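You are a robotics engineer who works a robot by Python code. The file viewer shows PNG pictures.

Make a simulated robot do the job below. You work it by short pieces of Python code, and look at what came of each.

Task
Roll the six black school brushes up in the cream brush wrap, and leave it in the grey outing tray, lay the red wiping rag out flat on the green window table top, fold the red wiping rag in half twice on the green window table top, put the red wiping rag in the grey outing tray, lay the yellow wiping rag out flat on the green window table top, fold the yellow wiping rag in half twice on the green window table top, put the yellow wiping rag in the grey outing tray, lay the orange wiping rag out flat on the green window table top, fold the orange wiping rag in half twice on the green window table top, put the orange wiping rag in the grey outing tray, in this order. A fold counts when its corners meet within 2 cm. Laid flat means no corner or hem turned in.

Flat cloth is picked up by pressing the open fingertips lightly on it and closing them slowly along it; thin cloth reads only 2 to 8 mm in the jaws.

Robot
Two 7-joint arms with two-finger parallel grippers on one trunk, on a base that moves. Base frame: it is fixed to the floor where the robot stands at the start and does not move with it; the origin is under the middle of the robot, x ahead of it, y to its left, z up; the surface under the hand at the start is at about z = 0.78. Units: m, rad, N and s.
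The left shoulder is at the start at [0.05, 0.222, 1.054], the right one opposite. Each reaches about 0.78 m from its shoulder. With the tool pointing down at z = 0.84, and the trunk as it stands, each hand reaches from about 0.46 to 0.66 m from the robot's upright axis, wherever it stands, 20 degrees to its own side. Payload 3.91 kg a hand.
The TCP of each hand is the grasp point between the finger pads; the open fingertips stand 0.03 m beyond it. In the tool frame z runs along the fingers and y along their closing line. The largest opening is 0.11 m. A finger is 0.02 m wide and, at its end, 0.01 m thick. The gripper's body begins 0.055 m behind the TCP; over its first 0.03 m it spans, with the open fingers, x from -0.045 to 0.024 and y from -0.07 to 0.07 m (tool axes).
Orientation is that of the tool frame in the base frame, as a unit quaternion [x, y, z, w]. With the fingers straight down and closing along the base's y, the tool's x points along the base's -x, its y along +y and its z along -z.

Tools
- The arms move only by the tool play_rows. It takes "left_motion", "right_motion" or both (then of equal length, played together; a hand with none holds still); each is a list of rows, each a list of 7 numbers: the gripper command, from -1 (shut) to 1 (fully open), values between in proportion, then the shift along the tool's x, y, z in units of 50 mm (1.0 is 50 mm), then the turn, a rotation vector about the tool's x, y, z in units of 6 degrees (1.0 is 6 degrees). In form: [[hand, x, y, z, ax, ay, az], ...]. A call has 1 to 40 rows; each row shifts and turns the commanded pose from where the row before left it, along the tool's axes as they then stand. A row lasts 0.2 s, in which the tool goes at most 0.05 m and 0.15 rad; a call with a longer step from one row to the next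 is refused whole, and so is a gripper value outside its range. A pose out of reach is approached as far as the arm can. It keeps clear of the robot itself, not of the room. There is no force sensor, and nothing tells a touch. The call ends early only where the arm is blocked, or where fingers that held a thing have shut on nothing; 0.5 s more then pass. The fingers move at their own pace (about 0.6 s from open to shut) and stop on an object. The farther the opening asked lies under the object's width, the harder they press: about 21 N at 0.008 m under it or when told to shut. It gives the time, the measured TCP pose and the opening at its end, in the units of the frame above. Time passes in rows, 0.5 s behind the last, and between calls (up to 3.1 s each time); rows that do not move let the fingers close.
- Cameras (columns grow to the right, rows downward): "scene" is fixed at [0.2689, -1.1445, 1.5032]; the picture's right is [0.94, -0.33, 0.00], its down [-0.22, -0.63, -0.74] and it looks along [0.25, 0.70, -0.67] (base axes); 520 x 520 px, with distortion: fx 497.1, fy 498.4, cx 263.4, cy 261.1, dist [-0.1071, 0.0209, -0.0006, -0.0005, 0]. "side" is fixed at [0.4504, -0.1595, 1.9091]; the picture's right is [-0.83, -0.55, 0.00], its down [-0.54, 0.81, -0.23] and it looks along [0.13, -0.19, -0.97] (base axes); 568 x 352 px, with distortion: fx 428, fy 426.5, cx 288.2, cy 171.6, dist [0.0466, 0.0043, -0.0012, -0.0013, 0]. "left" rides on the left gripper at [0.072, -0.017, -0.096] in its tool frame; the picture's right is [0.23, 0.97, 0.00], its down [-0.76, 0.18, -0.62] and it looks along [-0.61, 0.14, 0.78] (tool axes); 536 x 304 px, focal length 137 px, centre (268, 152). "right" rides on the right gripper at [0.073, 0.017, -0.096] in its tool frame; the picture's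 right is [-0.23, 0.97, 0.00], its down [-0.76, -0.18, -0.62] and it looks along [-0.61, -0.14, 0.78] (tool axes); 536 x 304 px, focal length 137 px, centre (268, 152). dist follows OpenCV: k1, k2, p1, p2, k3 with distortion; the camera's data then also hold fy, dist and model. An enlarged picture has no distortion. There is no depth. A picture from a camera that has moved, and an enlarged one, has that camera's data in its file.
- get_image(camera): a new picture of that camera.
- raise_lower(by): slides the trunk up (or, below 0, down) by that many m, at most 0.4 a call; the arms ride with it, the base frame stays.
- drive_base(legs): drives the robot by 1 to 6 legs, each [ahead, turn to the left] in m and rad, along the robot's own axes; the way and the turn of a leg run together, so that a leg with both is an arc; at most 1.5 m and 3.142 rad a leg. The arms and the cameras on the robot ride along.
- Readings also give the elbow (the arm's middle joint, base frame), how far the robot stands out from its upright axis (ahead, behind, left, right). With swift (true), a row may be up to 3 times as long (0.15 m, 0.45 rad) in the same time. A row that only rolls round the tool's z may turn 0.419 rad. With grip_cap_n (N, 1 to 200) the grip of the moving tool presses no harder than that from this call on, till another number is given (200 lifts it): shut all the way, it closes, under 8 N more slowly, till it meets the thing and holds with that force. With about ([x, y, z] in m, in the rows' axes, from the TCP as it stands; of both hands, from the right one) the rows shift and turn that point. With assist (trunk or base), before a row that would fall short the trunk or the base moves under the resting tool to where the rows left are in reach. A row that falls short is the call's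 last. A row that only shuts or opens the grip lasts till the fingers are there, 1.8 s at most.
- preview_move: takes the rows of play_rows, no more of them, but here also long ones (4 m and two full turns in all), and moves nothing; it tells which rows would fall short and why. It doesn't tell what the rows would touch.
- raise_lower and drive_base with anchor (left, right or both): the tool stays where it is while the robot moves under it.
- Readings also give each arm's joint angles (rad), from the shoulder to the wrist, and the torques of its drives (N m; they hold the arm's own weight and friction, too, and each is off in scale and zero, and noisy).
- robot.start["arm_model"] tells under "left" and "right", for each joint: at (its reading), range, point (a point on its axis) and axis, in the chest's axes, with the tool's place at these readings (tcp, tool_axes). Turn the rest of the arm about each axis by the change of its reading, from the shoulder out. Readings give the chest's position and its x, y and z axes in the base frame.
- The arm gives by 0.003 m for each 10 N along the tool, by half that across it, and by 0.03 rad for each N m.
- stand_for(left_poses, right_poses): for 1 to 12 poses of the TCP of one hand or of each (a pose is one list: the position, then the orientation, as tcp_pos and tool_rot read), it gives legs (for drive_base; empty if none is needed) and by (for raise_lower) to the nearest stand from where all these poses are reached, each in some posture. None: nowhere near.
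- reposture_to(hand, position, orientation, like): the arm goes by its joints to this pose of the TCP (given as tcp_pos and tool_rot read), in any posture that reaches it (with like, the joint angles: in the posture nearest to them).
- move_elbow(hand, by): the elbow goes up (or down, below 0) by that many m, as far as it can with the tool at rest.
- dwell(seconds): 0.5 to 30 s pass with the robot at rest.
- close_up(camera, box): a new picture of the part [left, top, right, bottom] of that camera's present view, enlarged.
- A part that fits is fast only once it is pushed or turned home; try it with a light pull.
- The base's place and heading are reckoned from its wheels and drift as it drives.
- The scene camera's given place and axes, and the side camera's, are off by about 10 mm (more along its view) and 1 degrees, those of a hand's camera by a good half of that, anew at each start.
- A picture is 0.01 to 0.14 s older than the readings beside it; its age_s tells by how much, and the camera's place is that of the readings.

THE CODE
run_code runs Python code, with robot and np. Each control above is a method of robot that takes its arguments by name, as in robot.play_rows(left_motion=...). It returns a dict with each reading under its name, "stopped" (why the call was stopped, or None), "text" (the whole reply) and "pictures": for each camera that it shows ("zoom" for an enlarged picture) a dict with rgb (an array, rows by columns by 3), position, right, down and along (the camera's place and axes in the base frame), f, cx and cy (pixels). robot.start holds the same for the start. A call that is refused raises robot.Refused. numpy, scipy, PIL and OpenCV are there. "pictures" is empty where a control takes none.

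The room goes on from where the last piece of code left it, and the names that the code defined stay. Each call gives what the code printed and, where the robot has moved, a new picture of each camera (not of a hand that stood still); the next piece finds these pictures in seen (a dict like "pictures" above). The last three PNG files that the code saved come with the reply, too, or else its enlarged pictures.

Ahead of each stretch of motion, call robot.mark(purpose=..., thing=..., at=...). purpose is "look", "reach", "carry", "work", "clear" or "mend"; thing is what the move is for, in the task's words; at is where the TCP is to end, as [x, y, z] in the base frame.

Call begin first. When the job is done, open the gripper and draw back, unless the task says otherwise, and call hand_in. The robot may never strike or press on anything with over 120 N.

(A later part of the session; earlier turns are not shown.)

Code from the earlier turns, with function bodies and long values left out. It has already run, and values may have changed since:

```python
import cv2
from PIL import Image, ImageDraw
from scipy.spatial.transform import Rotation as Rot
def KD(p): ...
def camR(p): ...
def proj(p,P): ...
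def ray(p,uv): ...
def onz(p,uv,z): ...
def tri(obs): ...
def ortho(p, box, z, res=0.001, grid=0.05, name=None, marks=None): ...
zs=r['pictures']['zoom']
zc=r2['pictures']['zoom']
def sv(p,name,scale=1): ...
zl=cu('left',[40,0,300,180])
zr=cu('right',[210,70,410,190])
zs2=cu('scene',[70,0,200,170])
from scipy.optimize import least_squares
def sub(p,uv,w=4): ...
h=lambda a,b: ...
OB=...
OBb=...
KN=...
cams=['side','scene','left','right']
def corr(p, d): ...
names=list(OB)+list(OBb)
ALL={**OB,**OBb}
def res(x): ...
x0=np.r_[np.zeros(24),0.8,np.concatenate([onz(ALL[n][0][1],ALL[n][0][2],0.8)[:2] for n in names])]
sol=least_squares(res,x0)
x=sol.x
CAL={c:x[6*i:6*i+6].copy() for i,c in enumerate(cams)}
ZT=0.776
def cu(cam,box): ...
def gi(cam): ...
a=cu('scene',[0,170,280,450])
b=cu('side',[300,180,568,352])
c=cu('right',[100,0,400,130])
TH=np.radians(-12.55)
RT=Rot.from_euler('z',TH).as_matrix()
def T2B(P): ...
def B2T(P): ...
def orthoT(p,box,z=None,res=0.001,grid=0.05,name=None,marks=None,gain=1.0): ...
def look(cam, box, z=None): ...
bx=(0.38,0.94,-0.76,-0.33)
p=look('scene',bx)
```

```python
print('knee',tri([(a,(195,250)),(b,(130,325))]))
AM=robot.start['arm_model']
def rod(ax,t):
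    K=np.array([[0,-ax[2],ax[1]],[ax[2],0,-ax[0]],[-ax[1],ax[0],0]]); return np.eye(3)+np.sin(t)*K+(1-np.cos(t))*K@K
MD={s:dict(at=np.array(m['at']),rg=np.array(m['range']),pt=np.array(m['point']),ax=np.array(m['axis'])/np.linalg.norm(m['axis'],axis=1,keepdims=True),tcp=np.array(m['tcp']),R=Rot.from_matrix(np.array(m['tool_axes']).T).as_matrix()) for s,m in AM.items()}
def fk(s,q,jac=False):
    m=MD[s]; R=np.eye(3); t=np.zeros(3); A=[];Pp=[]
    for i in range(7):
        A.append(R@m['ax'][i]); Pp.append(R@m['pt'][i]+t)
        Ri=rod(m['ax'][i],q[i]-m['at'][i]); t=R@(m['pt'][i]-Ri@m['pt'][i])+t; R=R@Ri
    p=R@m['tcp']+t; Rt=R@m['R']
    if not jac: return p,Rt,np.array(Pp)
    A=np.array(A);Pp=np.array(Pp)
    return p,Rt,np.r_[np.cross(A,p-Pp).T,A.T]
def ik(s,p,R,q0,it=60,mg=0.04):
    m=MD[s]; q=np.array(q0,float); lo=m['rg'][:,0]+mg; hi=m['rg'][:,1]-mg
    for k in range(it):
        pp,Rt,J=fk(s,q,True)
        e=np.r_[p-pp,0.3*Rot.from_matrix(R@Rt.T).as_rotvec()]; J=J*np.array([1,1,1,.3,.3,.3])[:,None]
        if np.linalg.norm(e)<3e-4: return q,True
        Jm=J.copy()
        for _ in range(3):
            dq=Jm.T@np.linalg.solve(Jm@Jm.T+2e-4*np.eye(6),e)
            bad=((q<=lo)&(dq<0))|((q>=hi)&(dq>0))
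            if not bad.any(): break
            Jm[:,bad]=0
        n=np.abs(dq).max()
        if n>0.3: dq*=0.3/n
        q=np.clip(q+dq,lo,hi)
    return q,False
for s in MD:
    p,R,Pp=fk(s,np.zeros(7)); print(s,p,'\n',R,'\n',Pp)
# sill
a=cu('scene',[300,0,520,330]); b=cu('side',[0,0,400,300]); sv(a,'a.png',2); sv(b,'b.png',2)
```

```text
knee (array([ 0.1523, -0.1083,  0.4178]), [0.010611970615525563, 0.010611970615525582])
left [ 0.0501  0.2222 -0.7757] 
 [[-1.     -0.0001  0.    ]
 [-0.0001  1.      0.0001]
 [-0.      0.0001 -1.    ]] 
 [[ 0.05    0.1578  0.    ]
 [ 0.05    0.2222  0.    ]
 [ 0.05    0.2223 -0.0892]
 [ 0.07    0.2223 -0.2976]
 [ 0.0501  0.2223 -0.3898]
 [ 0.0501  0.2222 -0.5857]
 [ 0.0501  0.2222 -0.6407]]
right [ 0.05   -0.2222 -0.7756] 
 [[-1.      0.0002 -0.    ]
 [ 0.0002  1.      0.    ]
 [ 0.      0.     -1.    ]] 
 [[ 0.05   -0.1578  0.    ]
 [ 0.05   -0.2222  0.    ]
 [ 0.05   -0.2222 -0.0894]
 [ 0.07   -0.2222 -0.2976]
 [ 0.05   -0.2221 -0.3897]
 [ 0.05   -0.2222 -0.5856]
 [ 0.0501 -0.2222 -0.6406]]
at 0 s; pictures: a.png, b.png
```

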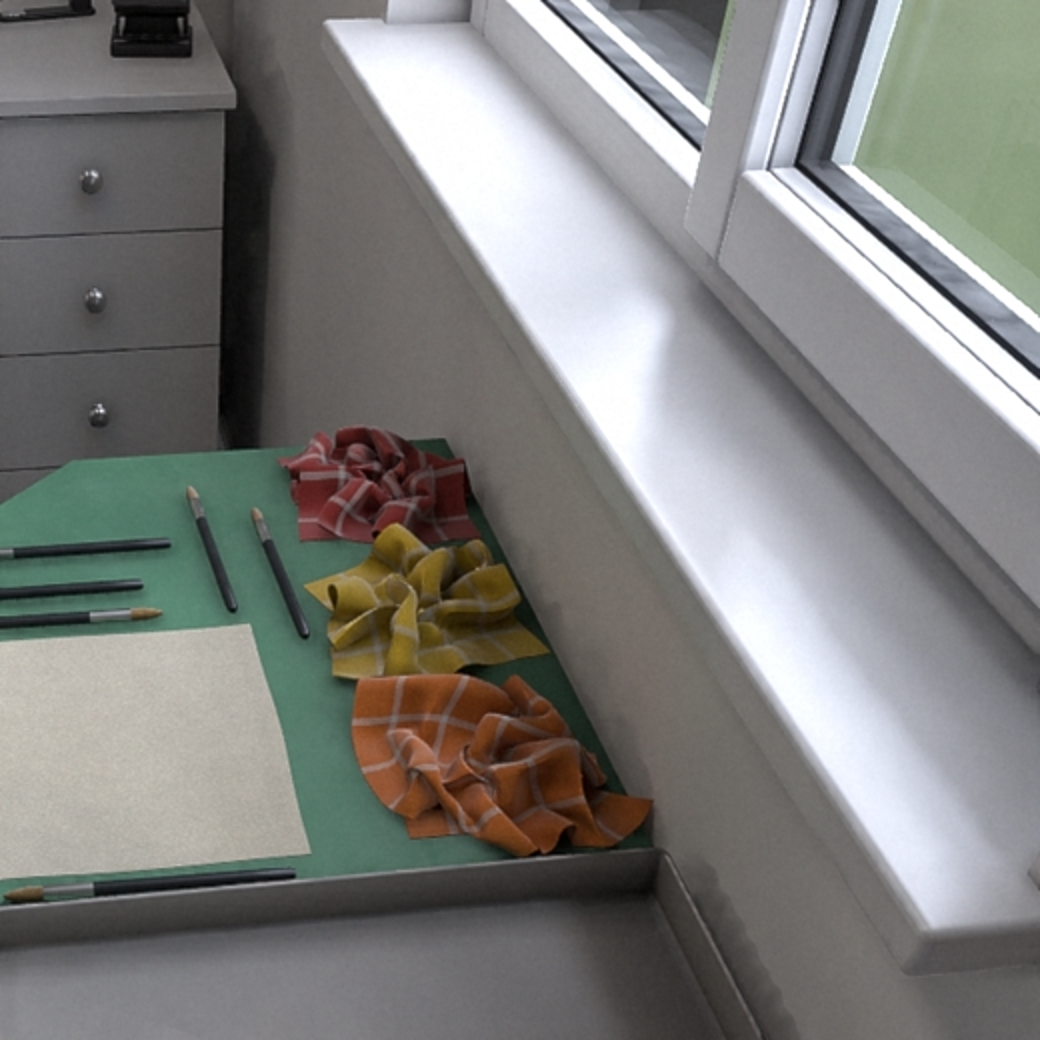

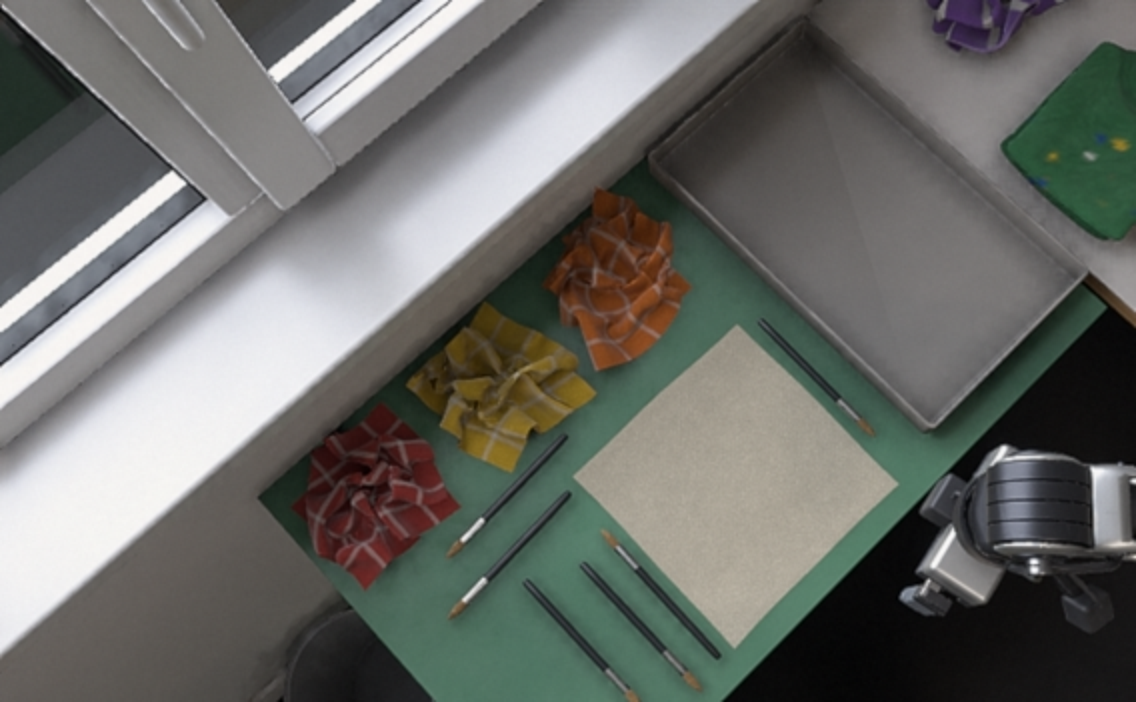

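```python
for z in (0.95,1.0,1.05,1.1):
    print(z,B2T(onz(a,[h(925,930),h(325,22)],z)),B2T(onz(b,[h(0,655),h(760,0)],z)))
def toolR(yaw,tilt=0,tdir=0):
    # table frame. fingers down; yaw = direction (deg) of tool +x (camera side); then fingers leaned by tilt toward direction tdir
    c,s=np.cos(np.radians(yaw)),np.sin(np.radians(yaw))
    xx=np.array([c,s,0]); zz=np.array([0,0,-1.]); R=np.c_[xx,np.cross(zz,xx),zz]
    d=np.array([np.cos(np.radians(tdir)),np.sin(np.radians(tdir)),0])
    return Rot.from_rotvec(np.cross(zz,d)*np.radians(tilt)).as_matrix()@R
rng=np.random.default_rng(0)
def reach(s,stand,P,R,n=4):
    U,V,hd,zc_=stand; Rz=Rot.from_euler('z',np.radians(hd)).as_matrix()
    p=Rz.T@(np.array(P)-[U,V,zc_]); Rr=Rz.T@R
    for k in range(n):
        q0=MD[s]['at'].copy() if k==0 else rng.uniform(MD[s]['rg'][:,0],MD[s]['rg'][:,1])
        if k==1: q0=np.array([0.6,0.5,0,1.2,0,1.0,0])
        q,ok=ik(s,p,Rr,q0)
        if ok: return q
    return None
import time; t=time.time()
for zc_ in (1.054,1.2):
  for tilt in (-45,0,45):
    for yaw in (90,-90,180):
        out=''
        for d in np.arange(0.15,0.8,0.05):
            q=reach('left',(0,0,0,zc_),[d,0.07,0.81],toolR(yaw,tilt,0))
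            out+=' %.2f'%d if q is not None else '  -  '
        print(zc_,tilt,yaw,out)
print(time.time()-t)
```

```text
0.95 [[ 0.9334 -0.6082  0.95  ]
 [ 0.9281  0.8604  0.95  ]] [[ 0.9018  0.4133  0.95  ]
 [ 0.9026 -0.5803  0.95  ]]
1.0 [[ 0.8938 -0.6491  1.    ]
 [ 0.8889  0.6815  1.    ]] [[ 0.8794  0.389   1.    ]
 [ 0.8802 -0.5531  1.    ]]
1.05 [[ 0.8541 -0.6901  1.05  ]
 [ 0.8498  0.5025  1.05  ]] [[ 0.8571  0.3647  1.05  ]
 [ 0.8578 -0.5258  1.05  ]]
1.1 [[ 0.8145 -0.731   1.1   ]
 [ 0.8107  0.3236  1.1   ]] [[ 0.8347  0.3404  1.1   ]
 [ 0.8354 -0.4986  1.1   ]]
1.054 -45 90  0.15  -    -    -    -    -   0.45  -    -    -    -    -    -  
1.054 -45 -90  0.15 0.20 0.25 0.30 0.35 0.40 0.45  -    -    -    -    -    -  
1.054 -45 180  0.15 0.20 0.25 0.30 0.35 0.40 0.45  -    -    -    -    -    -  
1.054 0 90   -    -   0.25  -   0.35 0.40 0.45 0.50 0.55 0.60  -    -    -  
1.054 0 -90   -    -   0.25 0.30 0.35 0.40 0.45 0.50 0.55 0.60  -    -    -  
1.054 0 180   -    -   0.25 0.30 0.35 0.40 0.45 0.50 0.55 0.60  -    -    -  
1.054 45 90   -    -    -    -   0.35 0.40 0.45 0.50 0.55 0.60 0.65 0.70  -  
1.054 45 -90   -    -    -    -   0.35 0.40 0.45 0.50 0.55 0.60 0.65 0.70  -  
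1.054 45 180   -    -    -    -   0.35 0.40 0.45 0.50 0.55 0.60 0.65 0.70  -  
1.2 -45 90   -   0.20 0.25 0.30  -    -    -    -    -    -    -    -    -  
1.2 -45 -90  0.15 0.20 0.25 0.30 0.35 0.40  -    -    -    -    -    -    -  
1.2 -45 180  0.15 0.20 0.25 0.30 0.35 0.40  -    -    -    -    -    -    -  
1.2 0 90  0.15 0.20 0.25 0.30 0.35 0.40 0.45 0.50 0.55  -    -    -    -  
1.2 0 -90  0.15 0.20 0.25 0.30 0.35 0.40 0.45 0.50 0.55  -    -    -    -  
1.2 0 180  0.15 0.20 0.25 0.30 0.35 0.40 0.45 0.50 0.55  -    -    -    -  
1.2 45 90  0.15 0.20 0.25 0.30 0.35 0.40 0.45 0.50 0.55 0.60 0.65  -    -  
1.2 45 -90  0.15 0.20 0.25 0.30 0.35 0.40 0.45 0.50 0.55 0.60 0.65  -    -  
1.2 45 180  0.15 0.20 0.25 0.30 0.35 0.40 0.45 0.50 0.55 0.60 0.65  -    -  
5.513309955596924
at 0 s; pictures: none, as the robot has not moved
```

```python
print('leg r',B2T(onz(c,h(432,255),0)))
zl_=corr(zl,CAL['left']); print('leg',B2T(onz(zl_,h(497,30),0)),B2T(onz(zl_,h(868,330),0)))
b2=cu('side',[300,180,568,352]); print('other legs',B2T(onz(b2,[h(785,270),h(848,330)],0)))
l0=gi('left'); print('left legs',B2T(onz(l0,[(416,15),(473,72)],0)),'bin',B2T(onz(l0,(286,127),0.3)))
sc=gi('scene'); print('leg scene',B2T(onz(sc,[(78,161),(62,228)],0)))
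# joint paths for the planned work from stand (0.14,-0.2)
def track(s,stand,poses,q0):
    U,V,hd,zc_=stand; Rz=Rot.from_euler('z',np.radians(hd)).as_matrix(); q=np.array(q0); out=[]
    P0,R0,_=fk(s,q)
    for P,R in poses:
        p=Rz.T@(np.array(P)-[U,V,zc_]); Rr=Rz.T@R
        rv=Rot.from_matrix(Rr@R0.T).as_rotvec()
        for t in np.linspace(0.1,1,10):
            q,ok=ik(s,P0+(p-P0)*t,Rot.from_rotvec(rv*t).as_matrix()@R0,q)
        P0,R0=p,Rr; out.append((ok,q.copy(),Rz@fk(s,q)[2][3]+[U,V,zc_]))
    return out
st=(0.14,-0.2,0,1.09)
for s,v,yw in(('left',-0.15,90),('right',-0.285,-90)):
    for ok,q,e in track(s,st,[([0.5,v,0.9],toolR(180)),([0.5,v,0.81],toolR(yw)),([0.44,v,0.81],toolR(yw)),([0.48,v,0.81],toolR(yw,45,0)),([0.56,v,0.81],toolR(yw,-45,0))],MD[s]['at']): print(s,ok,q.round(2),e.round(2))
```

```text
leg r [ 0.4685 -0.6345  0.    ]
leg [ 0.4784 -0.6285  0.    ] [0.6491 0.1622 0.    ]
other legs [[-0.0502 -0.7646  0.    ]
 [-0.138  -0.7644  0.    ]]
left legs [[-0.158   0.7365  0.    ]
 [-0.1606  1.4117  0.    ]] bin [0.6881 0.3152 0.3   ]
leg scene [[-0.1811  1.405   0.    ]
 [-0.1744  0.8236 -0.    ]]
left True [ 1.8   0.43 -1.82  1.98 -1.43  1.35 -1.64] [0.46 0.13 1.15]
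left False [ 2.05  0.2  -2.41  2.   -1.5   0.78 -2.96] [0.46 0.07 1.21]
left True [ 1.9   0.25 -2.22  2.14 -1.59  0.93 -2.92] [0.47 0.08 1.17]
left True [ 1.84 -0.05 -2.4   2.31 -2.49  1.44 -2.06] [ 0.48 -0.    1.15]
left False [ 1.04  0.28 -1.14  1.6  -1.38  1.97 -2.96] [0.45 0.09 0.95]
right False [-1.11  2.53  1.09  2.13 -1.35  1.17 -1.76] [ 0.42 -0.58  1.19]
right False [-1.11  2.53  0.79  2.32 -1.78  0.87 -2.96] [ 0.42 -0.58  1.19]
right False [-1.11  2.53  0.81  2.4  -1.74  0.9  -2.96] [ 0.42 -0.58  1.19]
right False [-1.11  2.53  0.65  2.47 -2.65  1.07 -2.52] [ 0.42 -0.58  1.19]
right False [-1.11  2.53  0.93  2.24 -1.18  1.   -2.96] [ 0.42 -0.58  1.19]
at 0 s; pictures: 018_zoom.png
```

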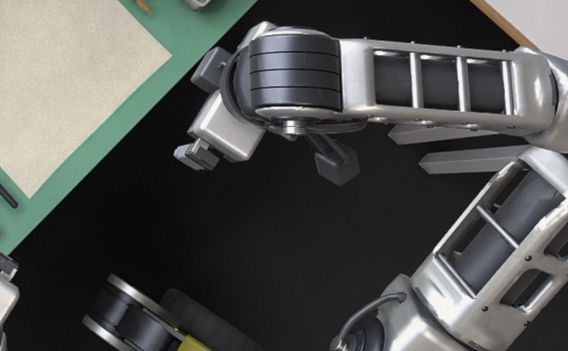

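```python
q=np.array([1.3,0.5,-1.5,1.8,1.5,-1.3,0.3]); print(fk('left',q)[0],fk('right',q)[0]); print(fk('left',q)[1],fk('right',q)[1])
for zc_ in (1.054,1.10,1.15):
  st=(0.14,-0.2,0,zc_)
  for q0 in ([1.3,0.6,-1.4,1.8,1.9,-1.4,0.5],):
    print(zc_)
    for ok,q,e in track('left',st,[([0.55,-0.07,0.9],toolR(0)),([0.52,-0.068,0.81],toolR(0)),([0.52,-0.217,0.81],toolR(90)),([0.55,0.03,0.81],toolR(180)),([0.727,-0.02,0.81],toolR(90)),([0.44,-0.15,0.81],toolR(90)),([0.49,-0.15,0.80],toolR(90,45,0)),([0.58,-0.15,0.80],toolR(90,-45,0))],q0): print(ok,q.round(2),e.round(2))
```

```text
[ 0.3923  0.019  -0.2578] [ 0.3925 -0.0192 -0.2579]
[[-0.5759  0.8128 -0.0878]
 [ 0.7936  0.5301 -0.2987]
 [-0.1962 -0.2417 -0.9503]] [[-0.5759 -0.8128 -0.088 ]
 [-0.7937  0.53    0.2986]
 [-0.196   0.2418 -0.9503]]
1.054
True [ 1.47  0.66 -1.32  1.9   1.55 -1.77 -1.91] [0.44 0.19 1.03]
True [ 1.29  0.72 -1.44  2.02  1.36 -1.62 -1.86] [0.42 0.2  0.99]
True [ 1.22  0.21 -1.37  1.73  1.25 -1.74 -0.11] [0.47 0.06 0.96]
True [ 1.03  0.91 -1.09  1.94  1.29 -1.72  0.93] [0.36 0.25 0.96]
True [ 1.34  0.36 -1.27  0.93  1.27 -1.61 -1.04] [0.47 0.11 0.99]
True [ 1.12  0.44 -1.34  2.17  1.24 -1.82  0.07] [0.44 0.13 0.94]
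True [ 1.16  0.42 -1.75  2.33  0.31 -1.85  0.26] [0.45 0.12 0.94]
True [ 1.39  0.03 -1.68  0.69  2.04 -1.97 -0.85] [0.48 0.01 1.  ]
1.1
True [ 1.41  0.67 -1.41  1.91  1.47 -1.67 -1.92] [0.43 0.19 1.06]
True [ 1.24  0.71 -1.53  1.97  1.27 -1.51 -1.87] [0.42 0.2  1.02]
True [ 1.13  0.21 -1.4   1.68  1.14 -1.68 -0.15] [0.46 0.06 0.98]
True [ 0.91  0.89 -1.07  1.9   1.18 -1.65  0.89] [0.35 0.24 0.98]
True [ 1.26  0.33 -1.27  0.87  1.22 -1.53 -1.07] [0.47 0.1  1.02]
True [ 1.    0.45 -1.38  2.13  1.09 -1.76  0.01] [0.42 0.13 0.95]
True [ 1.01  0.44 -1.78  2.24  0.14 -1.77  0.22] [0.42 0.13 0.95]
True [ 1.27 -0.05 -1.58  0.52  1.85 -1.97 -0.95] [ 0.47 -0.01  1.01]
1.15
True [ 1.35  0.67 -1.5   1.89  1.38 -1.56 -1.93] [0.43 0.19 1.1 ]
True [ 1.18  0.68 -1.61  1.9   1.19 -1.4  -1.89] [0.41 0.19 1.06]
True [ 1.03  0.2  -1.43  1.61  1.04 -1.61 -0.2 ] [0.44 0.06 1.  ]
True [ 0.79  0.85 -1.07  1.82  1.07 -1.57  0.85] [0.35 0.23 1.01]
True [ 1.19  0.28 -1.27  0.76  1.18 -1.43 -1.12] [0.46 0.09 1.05]
True [ 0.89  0.46 -1.43  2.05  0.95 -1.69 -0.06] [0.41 0.14 0.98]
True [ 0.87  0.45 -1.78  2.12 -0.01 -1.66  0.19] [0.4  0.13 0.97]
False [ 1.17 -0.23 -1.38  0.14  1.52 -1.95 -1.18] [ 0.45 -0.06  1.04]
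at 0 s; pictures: none, as the robot has not moved
```

```python
tgt=np.array([0.15,-0.205]); ang=np.arctan2(tgt[1],tgt[0]); 
robot.mark(purpose='reach',thing='black school brushes',at=list(T2B([0.55,-0.25,1.04])))
LAST=robot.drive_base(legs=[[0,float(ang+TH)],[float(np.linalg.norm(tgt)),0],[0,float(-ang)]])
print(LAST['text'])
```

```text
time_s: 7.4
left_tcp_pos: [0.4843, -0.3661, 1.0413]
left_tool_rot: [0.099, 0.995, 0.0, 0.0]
left_grip_width: 0.11
left_joint angles: [2.039, 0.073, -1.571, 1.379, -1.115, 1.689, -1.808]
left_joint torques: [11.53, 1.76, 4.87, -2.44, -0.14, -0.03, -0.12]
left_elbow: [0.456, -0.082, 1.189]
right_tcp_pos: [0.332, -0.6437, 1.0775]
right_tool_rot: [0.099, 0.995, 0.0, 0.0]
right_grip_width: 0.11
right_joint angles: [0.082, 2.065, 0.377, 1.969, -0.929, 1.756, -2.606]
right_joint torques: [5.37, 7.66, 4.81, -2.55, -0.06, -0.03, 0.04]
right_elbow: [0.062, -0.721, 1.202]
trunk travel left (down, up): [-0.296, 0.186]
robot x, y, heading: [0.1016, -0.234, -0.195]
stands out: [0.44, 0.29, 0.29, 0.55]
chest position: [0.1015, -0.2389, 1.0541]
chest axes: [[0.9802, -0.1981, 0.0], [0.1981, 0.9802, -0.0001], [0.0, 0.0001, 1.0]]
at 7 s; pictures: scene, right, left, side
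```

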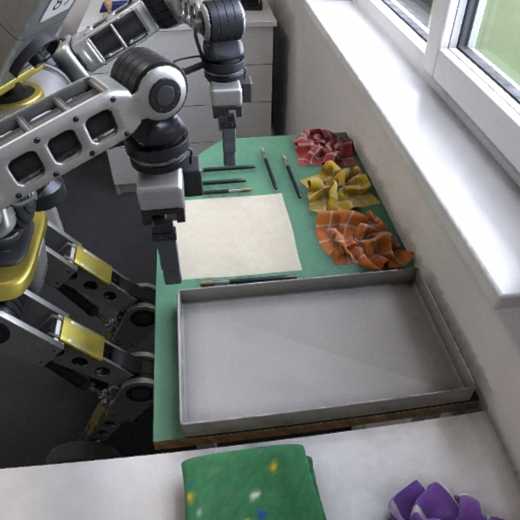

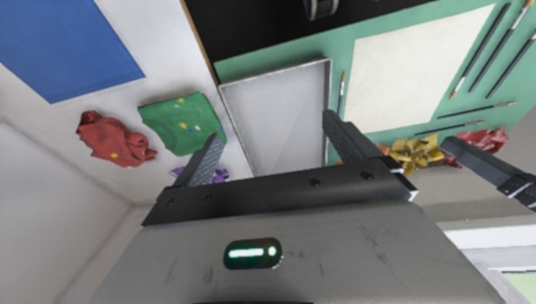

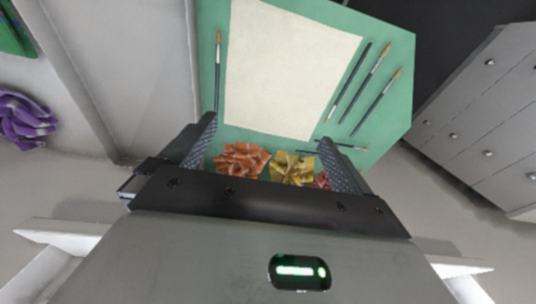

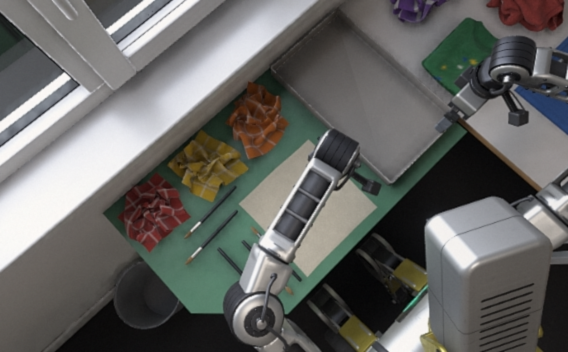

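```python
def raw(cam,box): return robot.close_up(camera=cam,box=[int(round(b)) for b in box])['pictures']['zoom']
l1=raw('left',[170,0,430,180]); r1=raw('right',[290,0,536,150]); s1=raw('scene',[120,110,290,300])
sv(l1,'a.png',2); sv(r1,'b.png',2); sv(s1,'c.png',2)
```

```text
at 7 s; pictures: a.png, b.png, c.png
```

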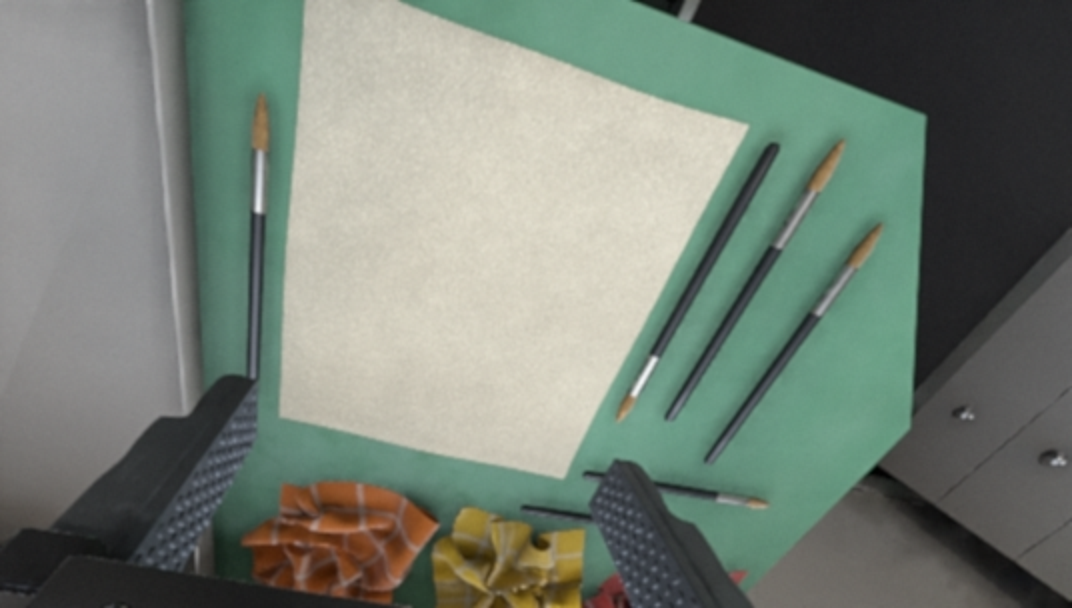

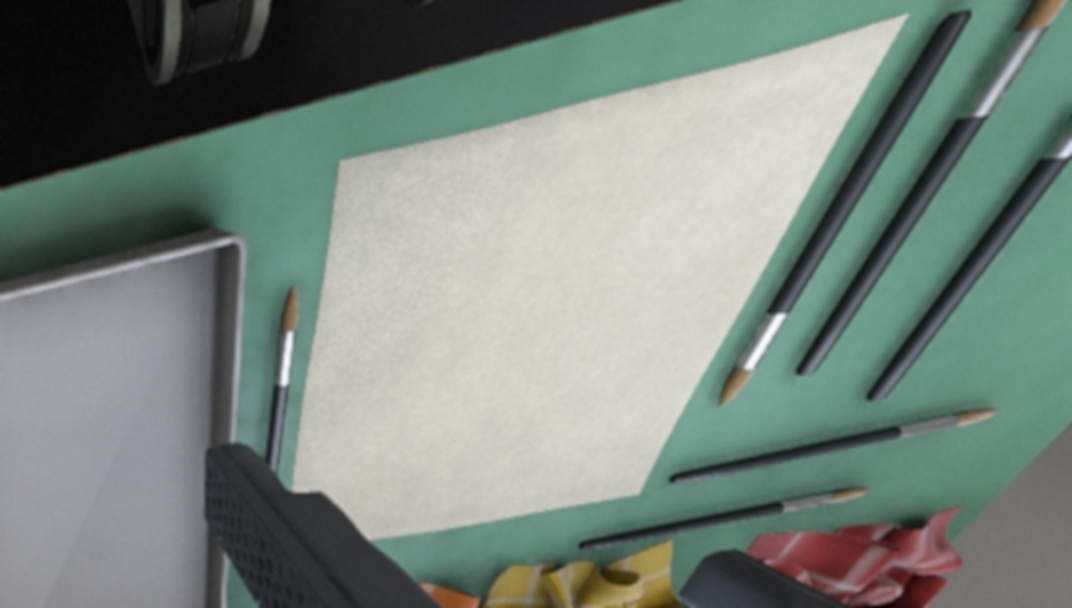

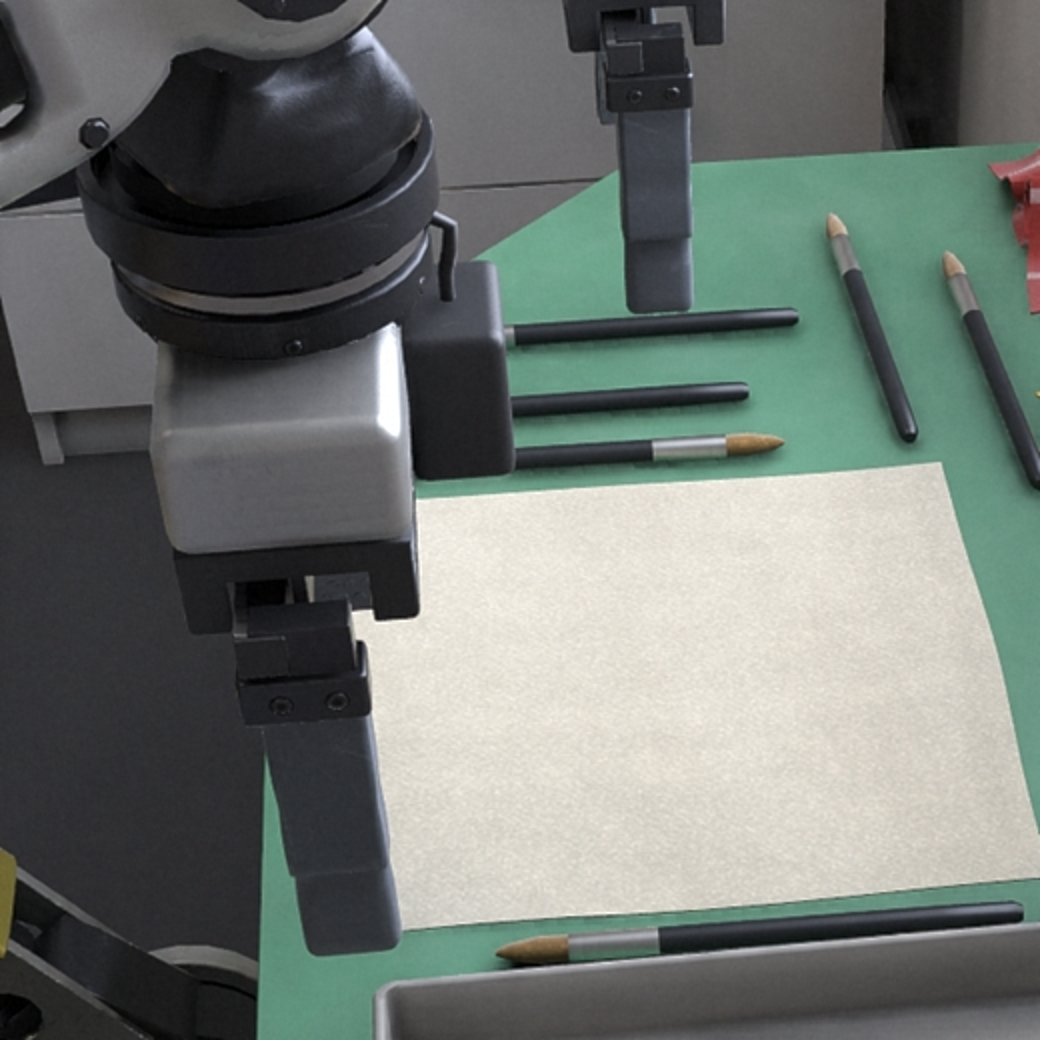

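```python
def odoP(o,P):   # reported base frame -> true base frame. o=(dx,dy,dth)
    c=np.array([0.1,-0.24,0]); return (np.asarray(P,float)-c)@Rot.from_euler('z',o[2]).as_matrix().T+c+[o[0],o[1],0]
def odoC(o,p):
    q=dict(p); Rz=Rot.from_euler('z',o[2]).as_matrix(); q['position']=odoP(o,p['position'])
    for k in('right','down','along'): q[k]=Rz@np.array(p[k])
    return q
def toolpt(rd,s,off): return np.array(rd[s+'_tcp_pos'])+Rot.from_quat(rd[s+'_tool_rot']).as_matrix()@np.array(off)
OBS=[]  # (name,cam,pic,uv,stand,sigma)
for n in names:
    for c_,p_,uv in ALL[n]: OBS.append((n,c_,p_,np.array(uv,float),0,1.5 if n in OBb else 0.8))
def add(n,c_,p_,uv,st,sg=None):
    uv=np.array(uv,float)
    if n in 'ABCD': uv=sub(p_,uv)
    OBS.append((n,c_,p_,uv,st,sg or (1.5 if n[0]=='t' else 0.8)))
for n,uv in dict(A=(566,478),B=(280,416),D=(749,125),E=(911,428),F=(927,117),t1=(262,92),t3=(843,139),t4=(882,223),t5=(770,505)).items(): add(n,'left',l1,h(*uv),1)
for n,uv in dict(A=(640,493),C=(340,161),D=(908,14),t1=(294,285),t5=(997,412),t6=(868,491)).items(): add(n,'right',r1,h(*uv),1)
for n,uv in dict(A=(941,462),E=(617,170),t1=(496,955),t5=(830,212),t6=(947,250)).items(): add(n,'scene',s1,h(*uv),1)
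KNS=[(c_,p_,np.array(uv),np.array(P),0) for c_,p_,uv,P in KN]
KNS+=[('scene',s1,np.array(h(353,953)),toolpt(LAST,'right',[0,-0.064,0.03]),1),('scene',s1,np.array(h(660,311)),toolpt(LAST,'left',[0,-0.064,0.03]),1)]
def runBA(nst=1):
    nm=sorted({o[0] for o in OBS}); k0=25+3*nst
    def res(x):
        D={c:x[6*i:6*i+6] for i,c in enumerate(cams)}; zt=x[24]; O=[np.zeros(3)]+[x[25+3*i:28+3*i] for i in range(nst)]; out=[]; cache={}
        for n,c,p,uv,st,sg in OBS:
            j=nm.index(n); P=[x[k0+2*j],x[k0+1+2*j],zt+(0.005 if n[0]=='t' else 0.001 if n in 'ABCD' else 0)]
            if id(p) not in cache:
                q=corr(p,D[c]); cache[id(p)]=odoC(O[st],q) if c in('left','right') else q
            out+=list((proj(cache[id(p)],P)-uv)/sg)
        for c,p,uv,P,st in KNS: out+=list((proj(corr(p,D[c]),odoP(O[st],P))-uv)/2.0)
        for c in cams:
            k=1 if c in('side','scene') else 0.55
            out+=list(D[c][:3]/(k*np.array([.008,.008,.015])))+list(D[c][3:]/(k*0.013))
        return np.array(out)
    x0=np.r_[np.concatenate([CAL[c] for c in cams]),ZT,np.zeros(3*nst),np.concatenate([next(onz(o[2],o[3],ZT)[:2] for o in OBS if o[0]==n) for n in nm])]
    sol=least_squares(res,x0,x_scale=0.01); x=sol.x; sd=np.sqrt(np.diag(np.linalg.inv(sol.jac.T@sol.jac)))
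    print('cost',sol.cost,'n',len(sol.fun),'zt',x[24],sd[24],'max',np.abs(sol.fun).max())
    for i,c in enumerate(cams): print(c,x[6*i:6*i+3],np.degrees(x[6*i+3:6*i+6]))
    print('odo',x[25:k0],sd[25:k0])
    for j,n in enumerate(nm): print(n,B2T([x[k0+2*j],x[k0+1+2*j],0])[:2],end='; ')
    return x,sol
x,sol=runBA()
```

```text
cost 24.877331478404855 n 156 zt 0.7775810599247774 0.0029343685976583734 max 2.2148568501950874
side [0.0008 0.0038 0.0004] [-0.2084  0.1847 -0.0373]
scene [-0.0017  0.0062  0.0332] [-1.4412  0.8736  0.0231]
left [-0.0021  0.0029  0.    ] [ 0.0581  0.2935 -0.2301]
right [ 0.0024  0.003  -0.003 ] [-0.1094 -0.2013 -0.3818]
odo [ 0.0017  0.0027 -0.0065] [0.0011 0.0021 0.002 ]
A [ 0.6891 -0.0868]; B [ 0.6888 -0.3475]; C [ 0.4276 -0.347 ]; D [ 0.4272 -0.0863]; E [0.5661 0.183 ]; F [0.3975 0.0132]; G [0.9168 0.183 ]; t1 [ 0.4839 -0.3671]; t3 [ 0.4193 -0.0294]; t4 [0.4488 0.0284]; t5 [0.6664 0.118 ]; t6 [0.7182 0.0764];
at 7 s; pictures: none, as the robot has not moved
```

```python
CAL={c:x[6*i:6*i+6].copy() for i,c in enumerate(cams)}; ZT=0.7775; ODO=x[25:28].copy()
def fixp(cam,p):
    q=corr(p,CAL[cam]); return odoC(ODO,q) if cam in('left','right') else q
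def cu(cam,box): return fixp(cam,raw(cam,box))
def gi(cam): return fixp(cam,robot.get_image(camera=cam)['pictures'][cam])
def rep2T(P,R):
    return B2T(odoP(ODO,P)), RT.T@Rot.from_euler('z',ODO[2]).as_matrix()@R
def T2rep(P,R):
    Rz=Rot.from_euler('z',ODO[2]).as_matrix(); c=np.array([0.1,-0.24,0])
    return (T2B(P)-c-[ODO[0],ODO[1],0])@Rz+c, Rz.T@RT@R
def pose(s,rd=None):
    rd=rd or LAST; return rep2T(rd[s+'_tcp_pos'],Rot.from_quat(rd[s+'_tool_rot']).as_matrix())
def chest(rd=None):
    rd=rd or LAST; return rep2T(rd['chest position'],Rot.from_matrix(np.array(rd['chest axes']).T).as_matrix())
def ikT(s,P,R,q0):
    c,Rc=chest(); return ik(s,Rc.T@(np.array(P)-c),Rc.T@R,q0)
def fkT(s,q):
    c,Rc=chest(); p,R,Pp=fk(s,q); return Rc@p+c,Rc@R,Pp@Rc.T+c
def mark(purpose,thing,P): robot.mark(purpose=purpose,thing=thing,at=[float(v) for v in T2rep(P,np.eye(3))[0]])
def status():
    for s in('left','right'):
        P,R=pose(s); print(s,'tcp',P,'tip',P+0.03*R[:,2],'z',R[:,2].round(2),'yaw %.1f'%np.degrees(np.arctan2(R[1,0],R[0,0])),'w',LAST[s+'_grip_width'],'q',np.round(LAST[s+'_joint angles'],2),'tq',LAST[s+'_joint torques'],'elb z',LAST[s+'_elbow'][2])
    print('t',LAST['time_s'],'stopped',LAST['stopped'],'chest',chest()[0])
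status()
# brush axes (handle end, bristle tip) in table frame, from the enlarged views
def endpt(obs):
    return np.mean([B2T(onz(fixp(c_,p_),uv,ZT+0.005))[:2] for c_,p_,uv in obs],0),np.ptp([B2T(onz(fixp(c_,p_),uv,ZT+0.005))[:2] for c_,p_,uv in obs],axis=0)
BR={}
BR[1]=(endpt([('scene',s1,h(1024,911))]),endpt([('left',l1,h(262,92)),('right',r1,h(294,285)),('scene',s1,h(496,955))]))
BR[2]=(endpt([('left',l1,h(776,143)),('right',r1,h(963,12))]),endpt([('left',l1,h(618,422)),('right',r1,h(722,405)),('scene',s1,h(786,442))]))
BR[3]=(endpt([('left',l1,h(668,420)),('right',r1,h(803,376)),('scene',s1,h(749,391))]),endpt([('left',l1,h(843,139))]))
BR[4]=(endpt([('left',l1,h(707,463)),('right',r1,h(873,400)),('scene',s1,h(799,316))]),endpt([('left',l1,h(882,223))]))
BR[5]=(endpt([('left',l1,h(583,474)),('right',r1,h(669,480)),('scene',s1,h(910,438))]),endpt([('left',l1,h(770,505)),('right',r1,h(997,412)),('scene',s1,h(830,212))]))
BR[6]=(endpt([('left',l1,h(520,508)),('right',r1,h(579,546))]),endpt([('right',r1,h(868,491)),('scene',s1,h(947,250))]))
for k,v in BR.items():
    d=v[1][0]-v[0][0]; print(k,v[0],v[1],'mid',(v[0][0]+v[1][0])/2,'len',np.linalg.norm(d).round(4),'dir',np.degrees(np.arctan2(d[1],d[0])).round(1))
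QT={}
for s,P,yw in(('left',[0.527,-0.068,0.92],0),('right',[0.578,-0.368,0.92],0)):
    q,ok=ikT(s,P,toolR(yw),[1.55,0.7,-1.65,1.9,1.6,-1.45,-1.8]); QT[s]=q; print(s,ok,q.round(2),fkT(s,q)[2][3])
    q0=np.array(LAST[s+'_joint angles'])
    for t in np.linspace(0,1,6): print('   ',fkT(s,q0+(q-q0)*t)[0].round(2),fkT(s,q0+(q-q0)*t)[2][3].round(2))
```

```text
left tcp [ 0.5531 -0.2518  1.0413] tip [ 0.5531 -0.2518  1.0113] z [ 0.  0. -1.] yaw -179.2 w 0.11 q [ 2.04  0.07 -1.57  1.38 -1.12  1.69 -1.81] tq [11.53, 1.76, 4.87, -2.44, -0.14, -0.03, -0.12] elb z 1.189
right tcp [ 0.4627 -0.5552  1.0775] tip [ 0.4627 -0.5552  1.0475] z [ 0.  0. -1.] yaw -179.2 w 0.11 q [ 0.08  2.06  0.38  1.97 -0.93  1.76 -2.61] tq [5.37, 7.66, 4.81, -2.55, -0.06, -0.03, 0.04] elb z 1.202
t 7.4 stopped None chest [ 0.152  -0.2082  1.0541]
1 (array([ 0.6745, -0.3688]), array([0., 0.])) (array([ 0.4836, -0.367 ]), array([0.0009, 0.0012])) mid [ 0.5791 -0.3679] len 0.191 dir 179.4
2 (array([ 0.4312, -0.0667]), array([0.0012, 0.002 ])) (array([ 0.622 , -0.0691]), array([0.0012, 0.0013])) mid [ 0.5266 -0.0679] len 0.1908 dir -0.7
3 (array([ 0.6104, -0.0283]), array([0.0021, 0.0016])) (array([ 0.4192, -0.0303]), array([0., 0.])) mid [ 0.5148 -0.0293] len 0.1912 dir -179.4
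4 (array([0.6396, 0.0295]), array([0.0016, 0.0005])) (array([0.4486, 0.0281]), array([0., 0.])) mid [0.5441 0.0288] len 0.191 dir -179.6
5 (array([ 0.6773, -0.074 ]), array([0.0007, 0.0014])) (array([0.6666, 0.1189]), array([0.0017, 0.0025])) mid [0.672  0.0224] len 0.1931 dir 93.2
6 (array([ 0.7282, -0.1155]), array([0., 0.])) (array([0.7189, 0.0778]), array([0.0008, 0.0015])) mid [ 0.7235 -0.0188] len 0.1935 dir 92.8
left True [ 1.73  0.74 -1.56  2.03  1.73 -1.62 -1.85] [0.4278 0.2026 1.0916]
    [ 0.55 -0.25  1.04] [0.47 0.02 1.19]
    [ 0.5  -0.34  1.09] [0.47 0.06 1.17]
    [ 0.55 -0.36  1.18] [0.47 0.1  1.15]
    [ 0.66 -0.3   1.16] [0.46 0.14 1.13]
    [ 0.66 -0.19  1.02] [0.45 0.17 1.11]
    [ 0.53 -0.07  0.92] [0.43 0.2  1.09]
right True [ 1.72  0.76 -1.58  1.86  1.71 -1.63 -2.02] [ 0.434  -0.6176  1.089 ]
    [ 0.46 -0.56  1.08] [ 0.21 -0.69  1.2 ]
    [ 0.52 -0.47  1.13] [ 0.2  -0.72  1.13]
    [ 0.62 -0.51  1.2 ] [ 0.23 -0.73  1.05]
    [ 0.72 -0.51  1.13] [ 0.3  -0.71  1.02]
    [ 0.71 -0.4   0.99] [ 0.38 -0.67  1.03]
    [ 0.58 -0.37  0.92] [ 0.43 -0.62  1.09]
at 7 s; pictures: none, as the robot has not moved
```

```python
def repost(s,P,R,like):
    global LAST
    p,r=T2rep(P,R)
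    LAST=robot.reposture_to(hand=s,position=[float(v) for v in p],orientation=[float(v) for v in Rot.from_matrix(r).as_quat()],like=[float(v) for v in like])
    return LAST
mark('reach','black school brush',[0.527,-0.068,0.92]); repost('left',[0.527,-0.068,0.92],toolR(0),QT['left'])
status()
if LAST['stopped'] is None:
    mark('reach','black school brush',[0.579,-0.368,0.92]); repost('right',[0.579,-0.368,0.92],toolR(0),QT['right'])
    status()
```

```text
left tcp [ 0.5267 -0.0679  0.9201] tip [ 0.5266 -0.0678  0.8901] z [-0.  0. -1.] yaw 0.1 w 0.11 q [ 1.69  0.73 -1.51  2.03  1.71 -1.66 -1.85] tq [10.31, -0.8, 5.19, -0.27, -0.17, -0.04, -0.13] elb z 1.084
right tcp [ 0.463  -0.5553  1.0774] tip [ 0.463  -0.5553  1.0474] z [ 0.  0. -1.] yaw -179.2 w 0.11 q [ 0.08  2.06  0.38  1.97 -0.93  1.76 -2.6 ] tq [5.37, 7.97, 4.87, -2.56, -0.06, 0.01, 0.08] elb z 1.203
t 12.3 stopped None chest [ 0.1521 -0.2083  1.0545]
left tcp [ 0.5268 -0.0679  0.9201] tip [ 0.5268 -0.0679  0.8901] z [ 0.  0. -1.] yaw 0.1 w 0.11 q [ 1.7   0.74 -1.51  2.03  1.72 -1.66 -1.85] tq [9.84, -0.3, 5.35, -0.47, -0.23, 0.08, -0.16] elb z 1.082
right tcp [ 0.579  -0.3678  0.9196] tip [ 0.5791 -0.3678  0.8896] z [ 0.  0. -1.] yaw 0.1 w 0.11 q [ 1.68  0.76 -1.52  1.86  1.68 -1.67 -2.02] tq [12.44, -0.32, 5.76, -0.26, -0.02, -0.12, 0.13] elb z 1.078
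t 17.1 stopped None chest [ 0.1519 -0.2082  1.0514]
at 17 s; pictures: scene, right, left, side
```

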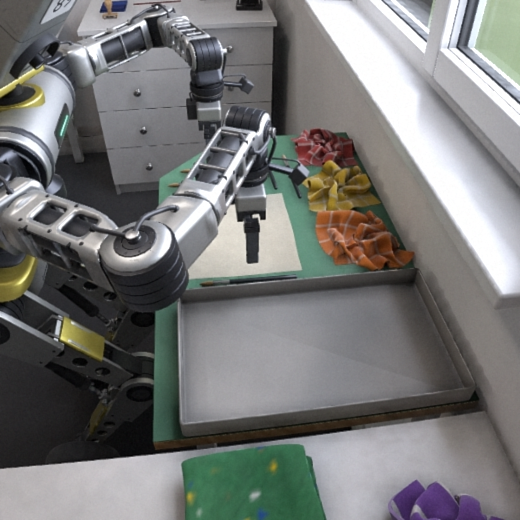

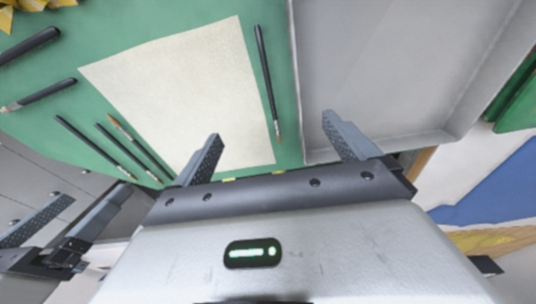

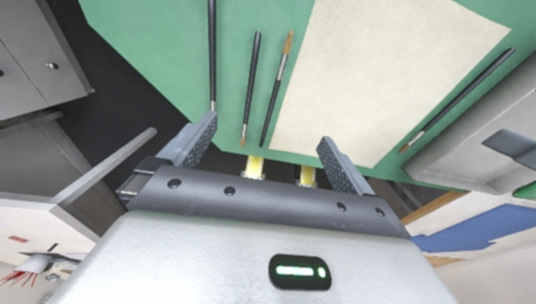

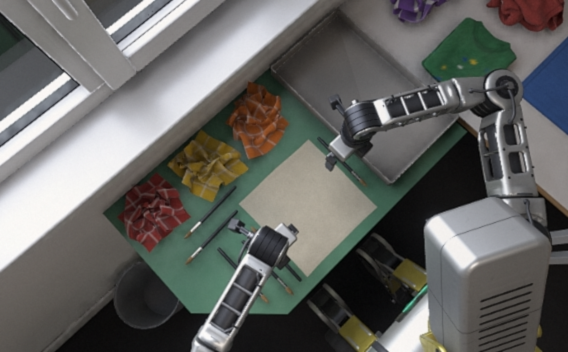

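```python
l2=raw('left',[190,0,536,190]); r2_=raw('right',[0,0,330,190]); 
sv(l2,'a.png',2); sv(r2_,'b.png',2)
FE={'A':[0.6891,-0.0868],'B':[0.6888,-0.3475],'C':[0.4276,-0.347],'D':[0.4272,-0.0863],'t1':[0.4839,-0.3671],'t3':[0.4193,-0.0294],'t4':[0.4488,0.0284]}
for c_,p_ in(('left',l2),('right',r2_)):
    print(c_,{n:(2*proj(fixp(c_,p_),T2B([*v,ZT+(0.005 if n[0]=='t' else 0.001)]))).round(1) for n,v in FE.items()})
```

```text
left {'A': array([ 426.2, -191.3]), 'B': array([1003.2,   71.3]), 'C': array([562.6, 515.7]), 'D': array([237.5, 453.1]), 't1': array([646.2, 468.4]), 't3': array([152.7, 449.9]), 't4': array([ 63.5, 393.9])}
right {'A': array([229.2, 214.1]), 'B': array([742. ,  41.5]), 'C': array([874.5, 520.6]), 'D': array([569.6, 570.3]), 't1': array([887.5, 458.8]), 't3': array([514.7, 589.2]), 't4': array([430.9, 576.7])}
at 17 s; pictures: a.png, b.png
```

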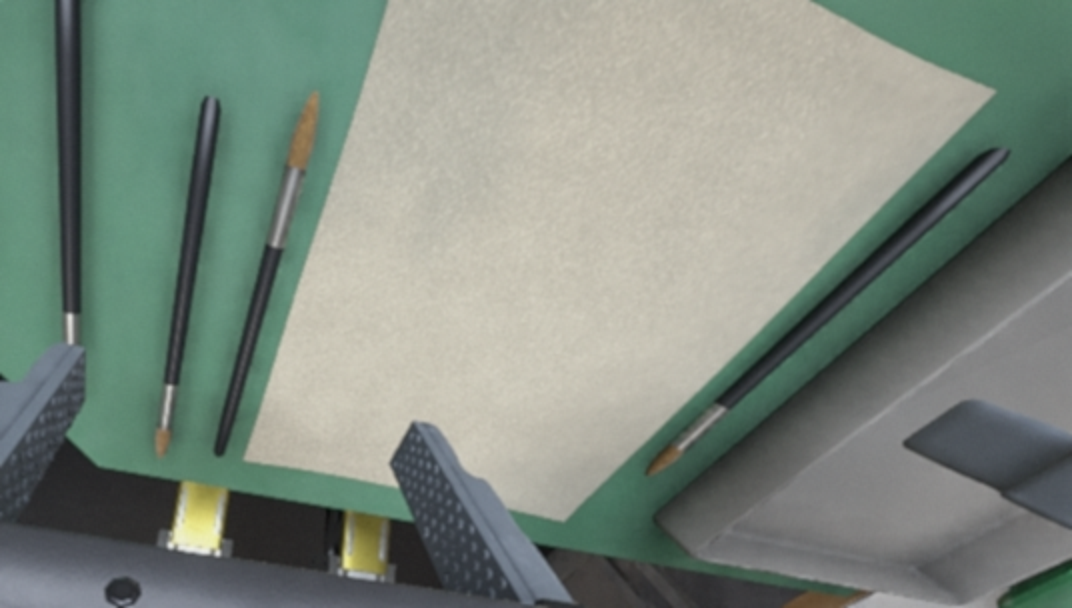

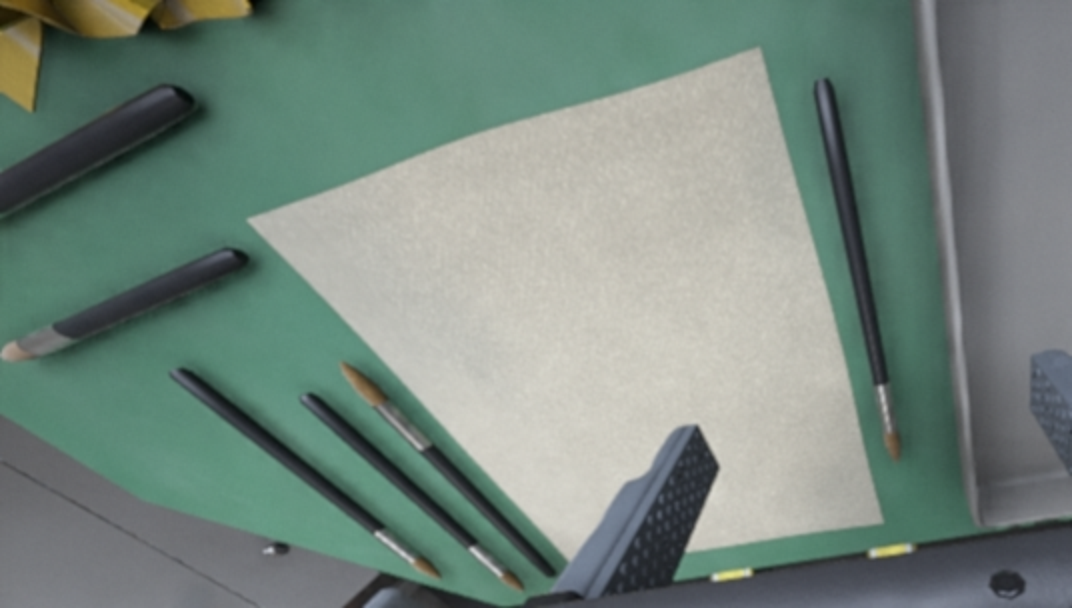

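```python
for n,uv in dict(B=(996,91),C=(565,521),D=(245,460),t1=(646,475),t3=(160,458),F=(99,465)).items(): add(n,'left',l2,h(*uv),1)
for n,uv in dict(A=(246,218),B=(760,46),C=(883,523),t1=(897,462),t3=(524,592),t4=(441,579),E=None).items():
    if uv: add(n,'right',r2_,h(*uv),1)
x,sol=runBA()
```

```text
cost 28.651504492366364 n 180 zt 0.7788974924238339 0.0012940472096103547 max 2.167370121995617
side [ 0.0011  0.0032 -0.0005] [-0.1565  0.3022 -0.1436]
scene [0.0019 0.0058 0.0301] [-1.5125  0.6686  0.0368]
left [-0.0046  0.0015 -0.0032] [ 0.0277  0.3928 -0.3619]
right [-0.0015  0.0032 -0.0045] [-0.1052 -0.0962 -0.459 ]
odo [ 0.0031  0.0026 -0.0077] [0.0006 0.0008 0.0018]
A [ 0.6881 -0.0897]; B [ 0.6884 -0.3504]; C [ 0.4269 -0.3503]; D [ 0.4261 -0.0895]; E [0.5644 0.1801]; F [0.3961 0.0098]; G [0.9148 0.1798]; t1 [ 0.4833 -0.3702]; t3 [ 0.4179 -0.0326]; t4 [0.4474 0.0252]; t5 [0.665  0.1151]; t6 [0.7168 0.0734];
at 17 s; pictures: none, as the robot has not moved
```

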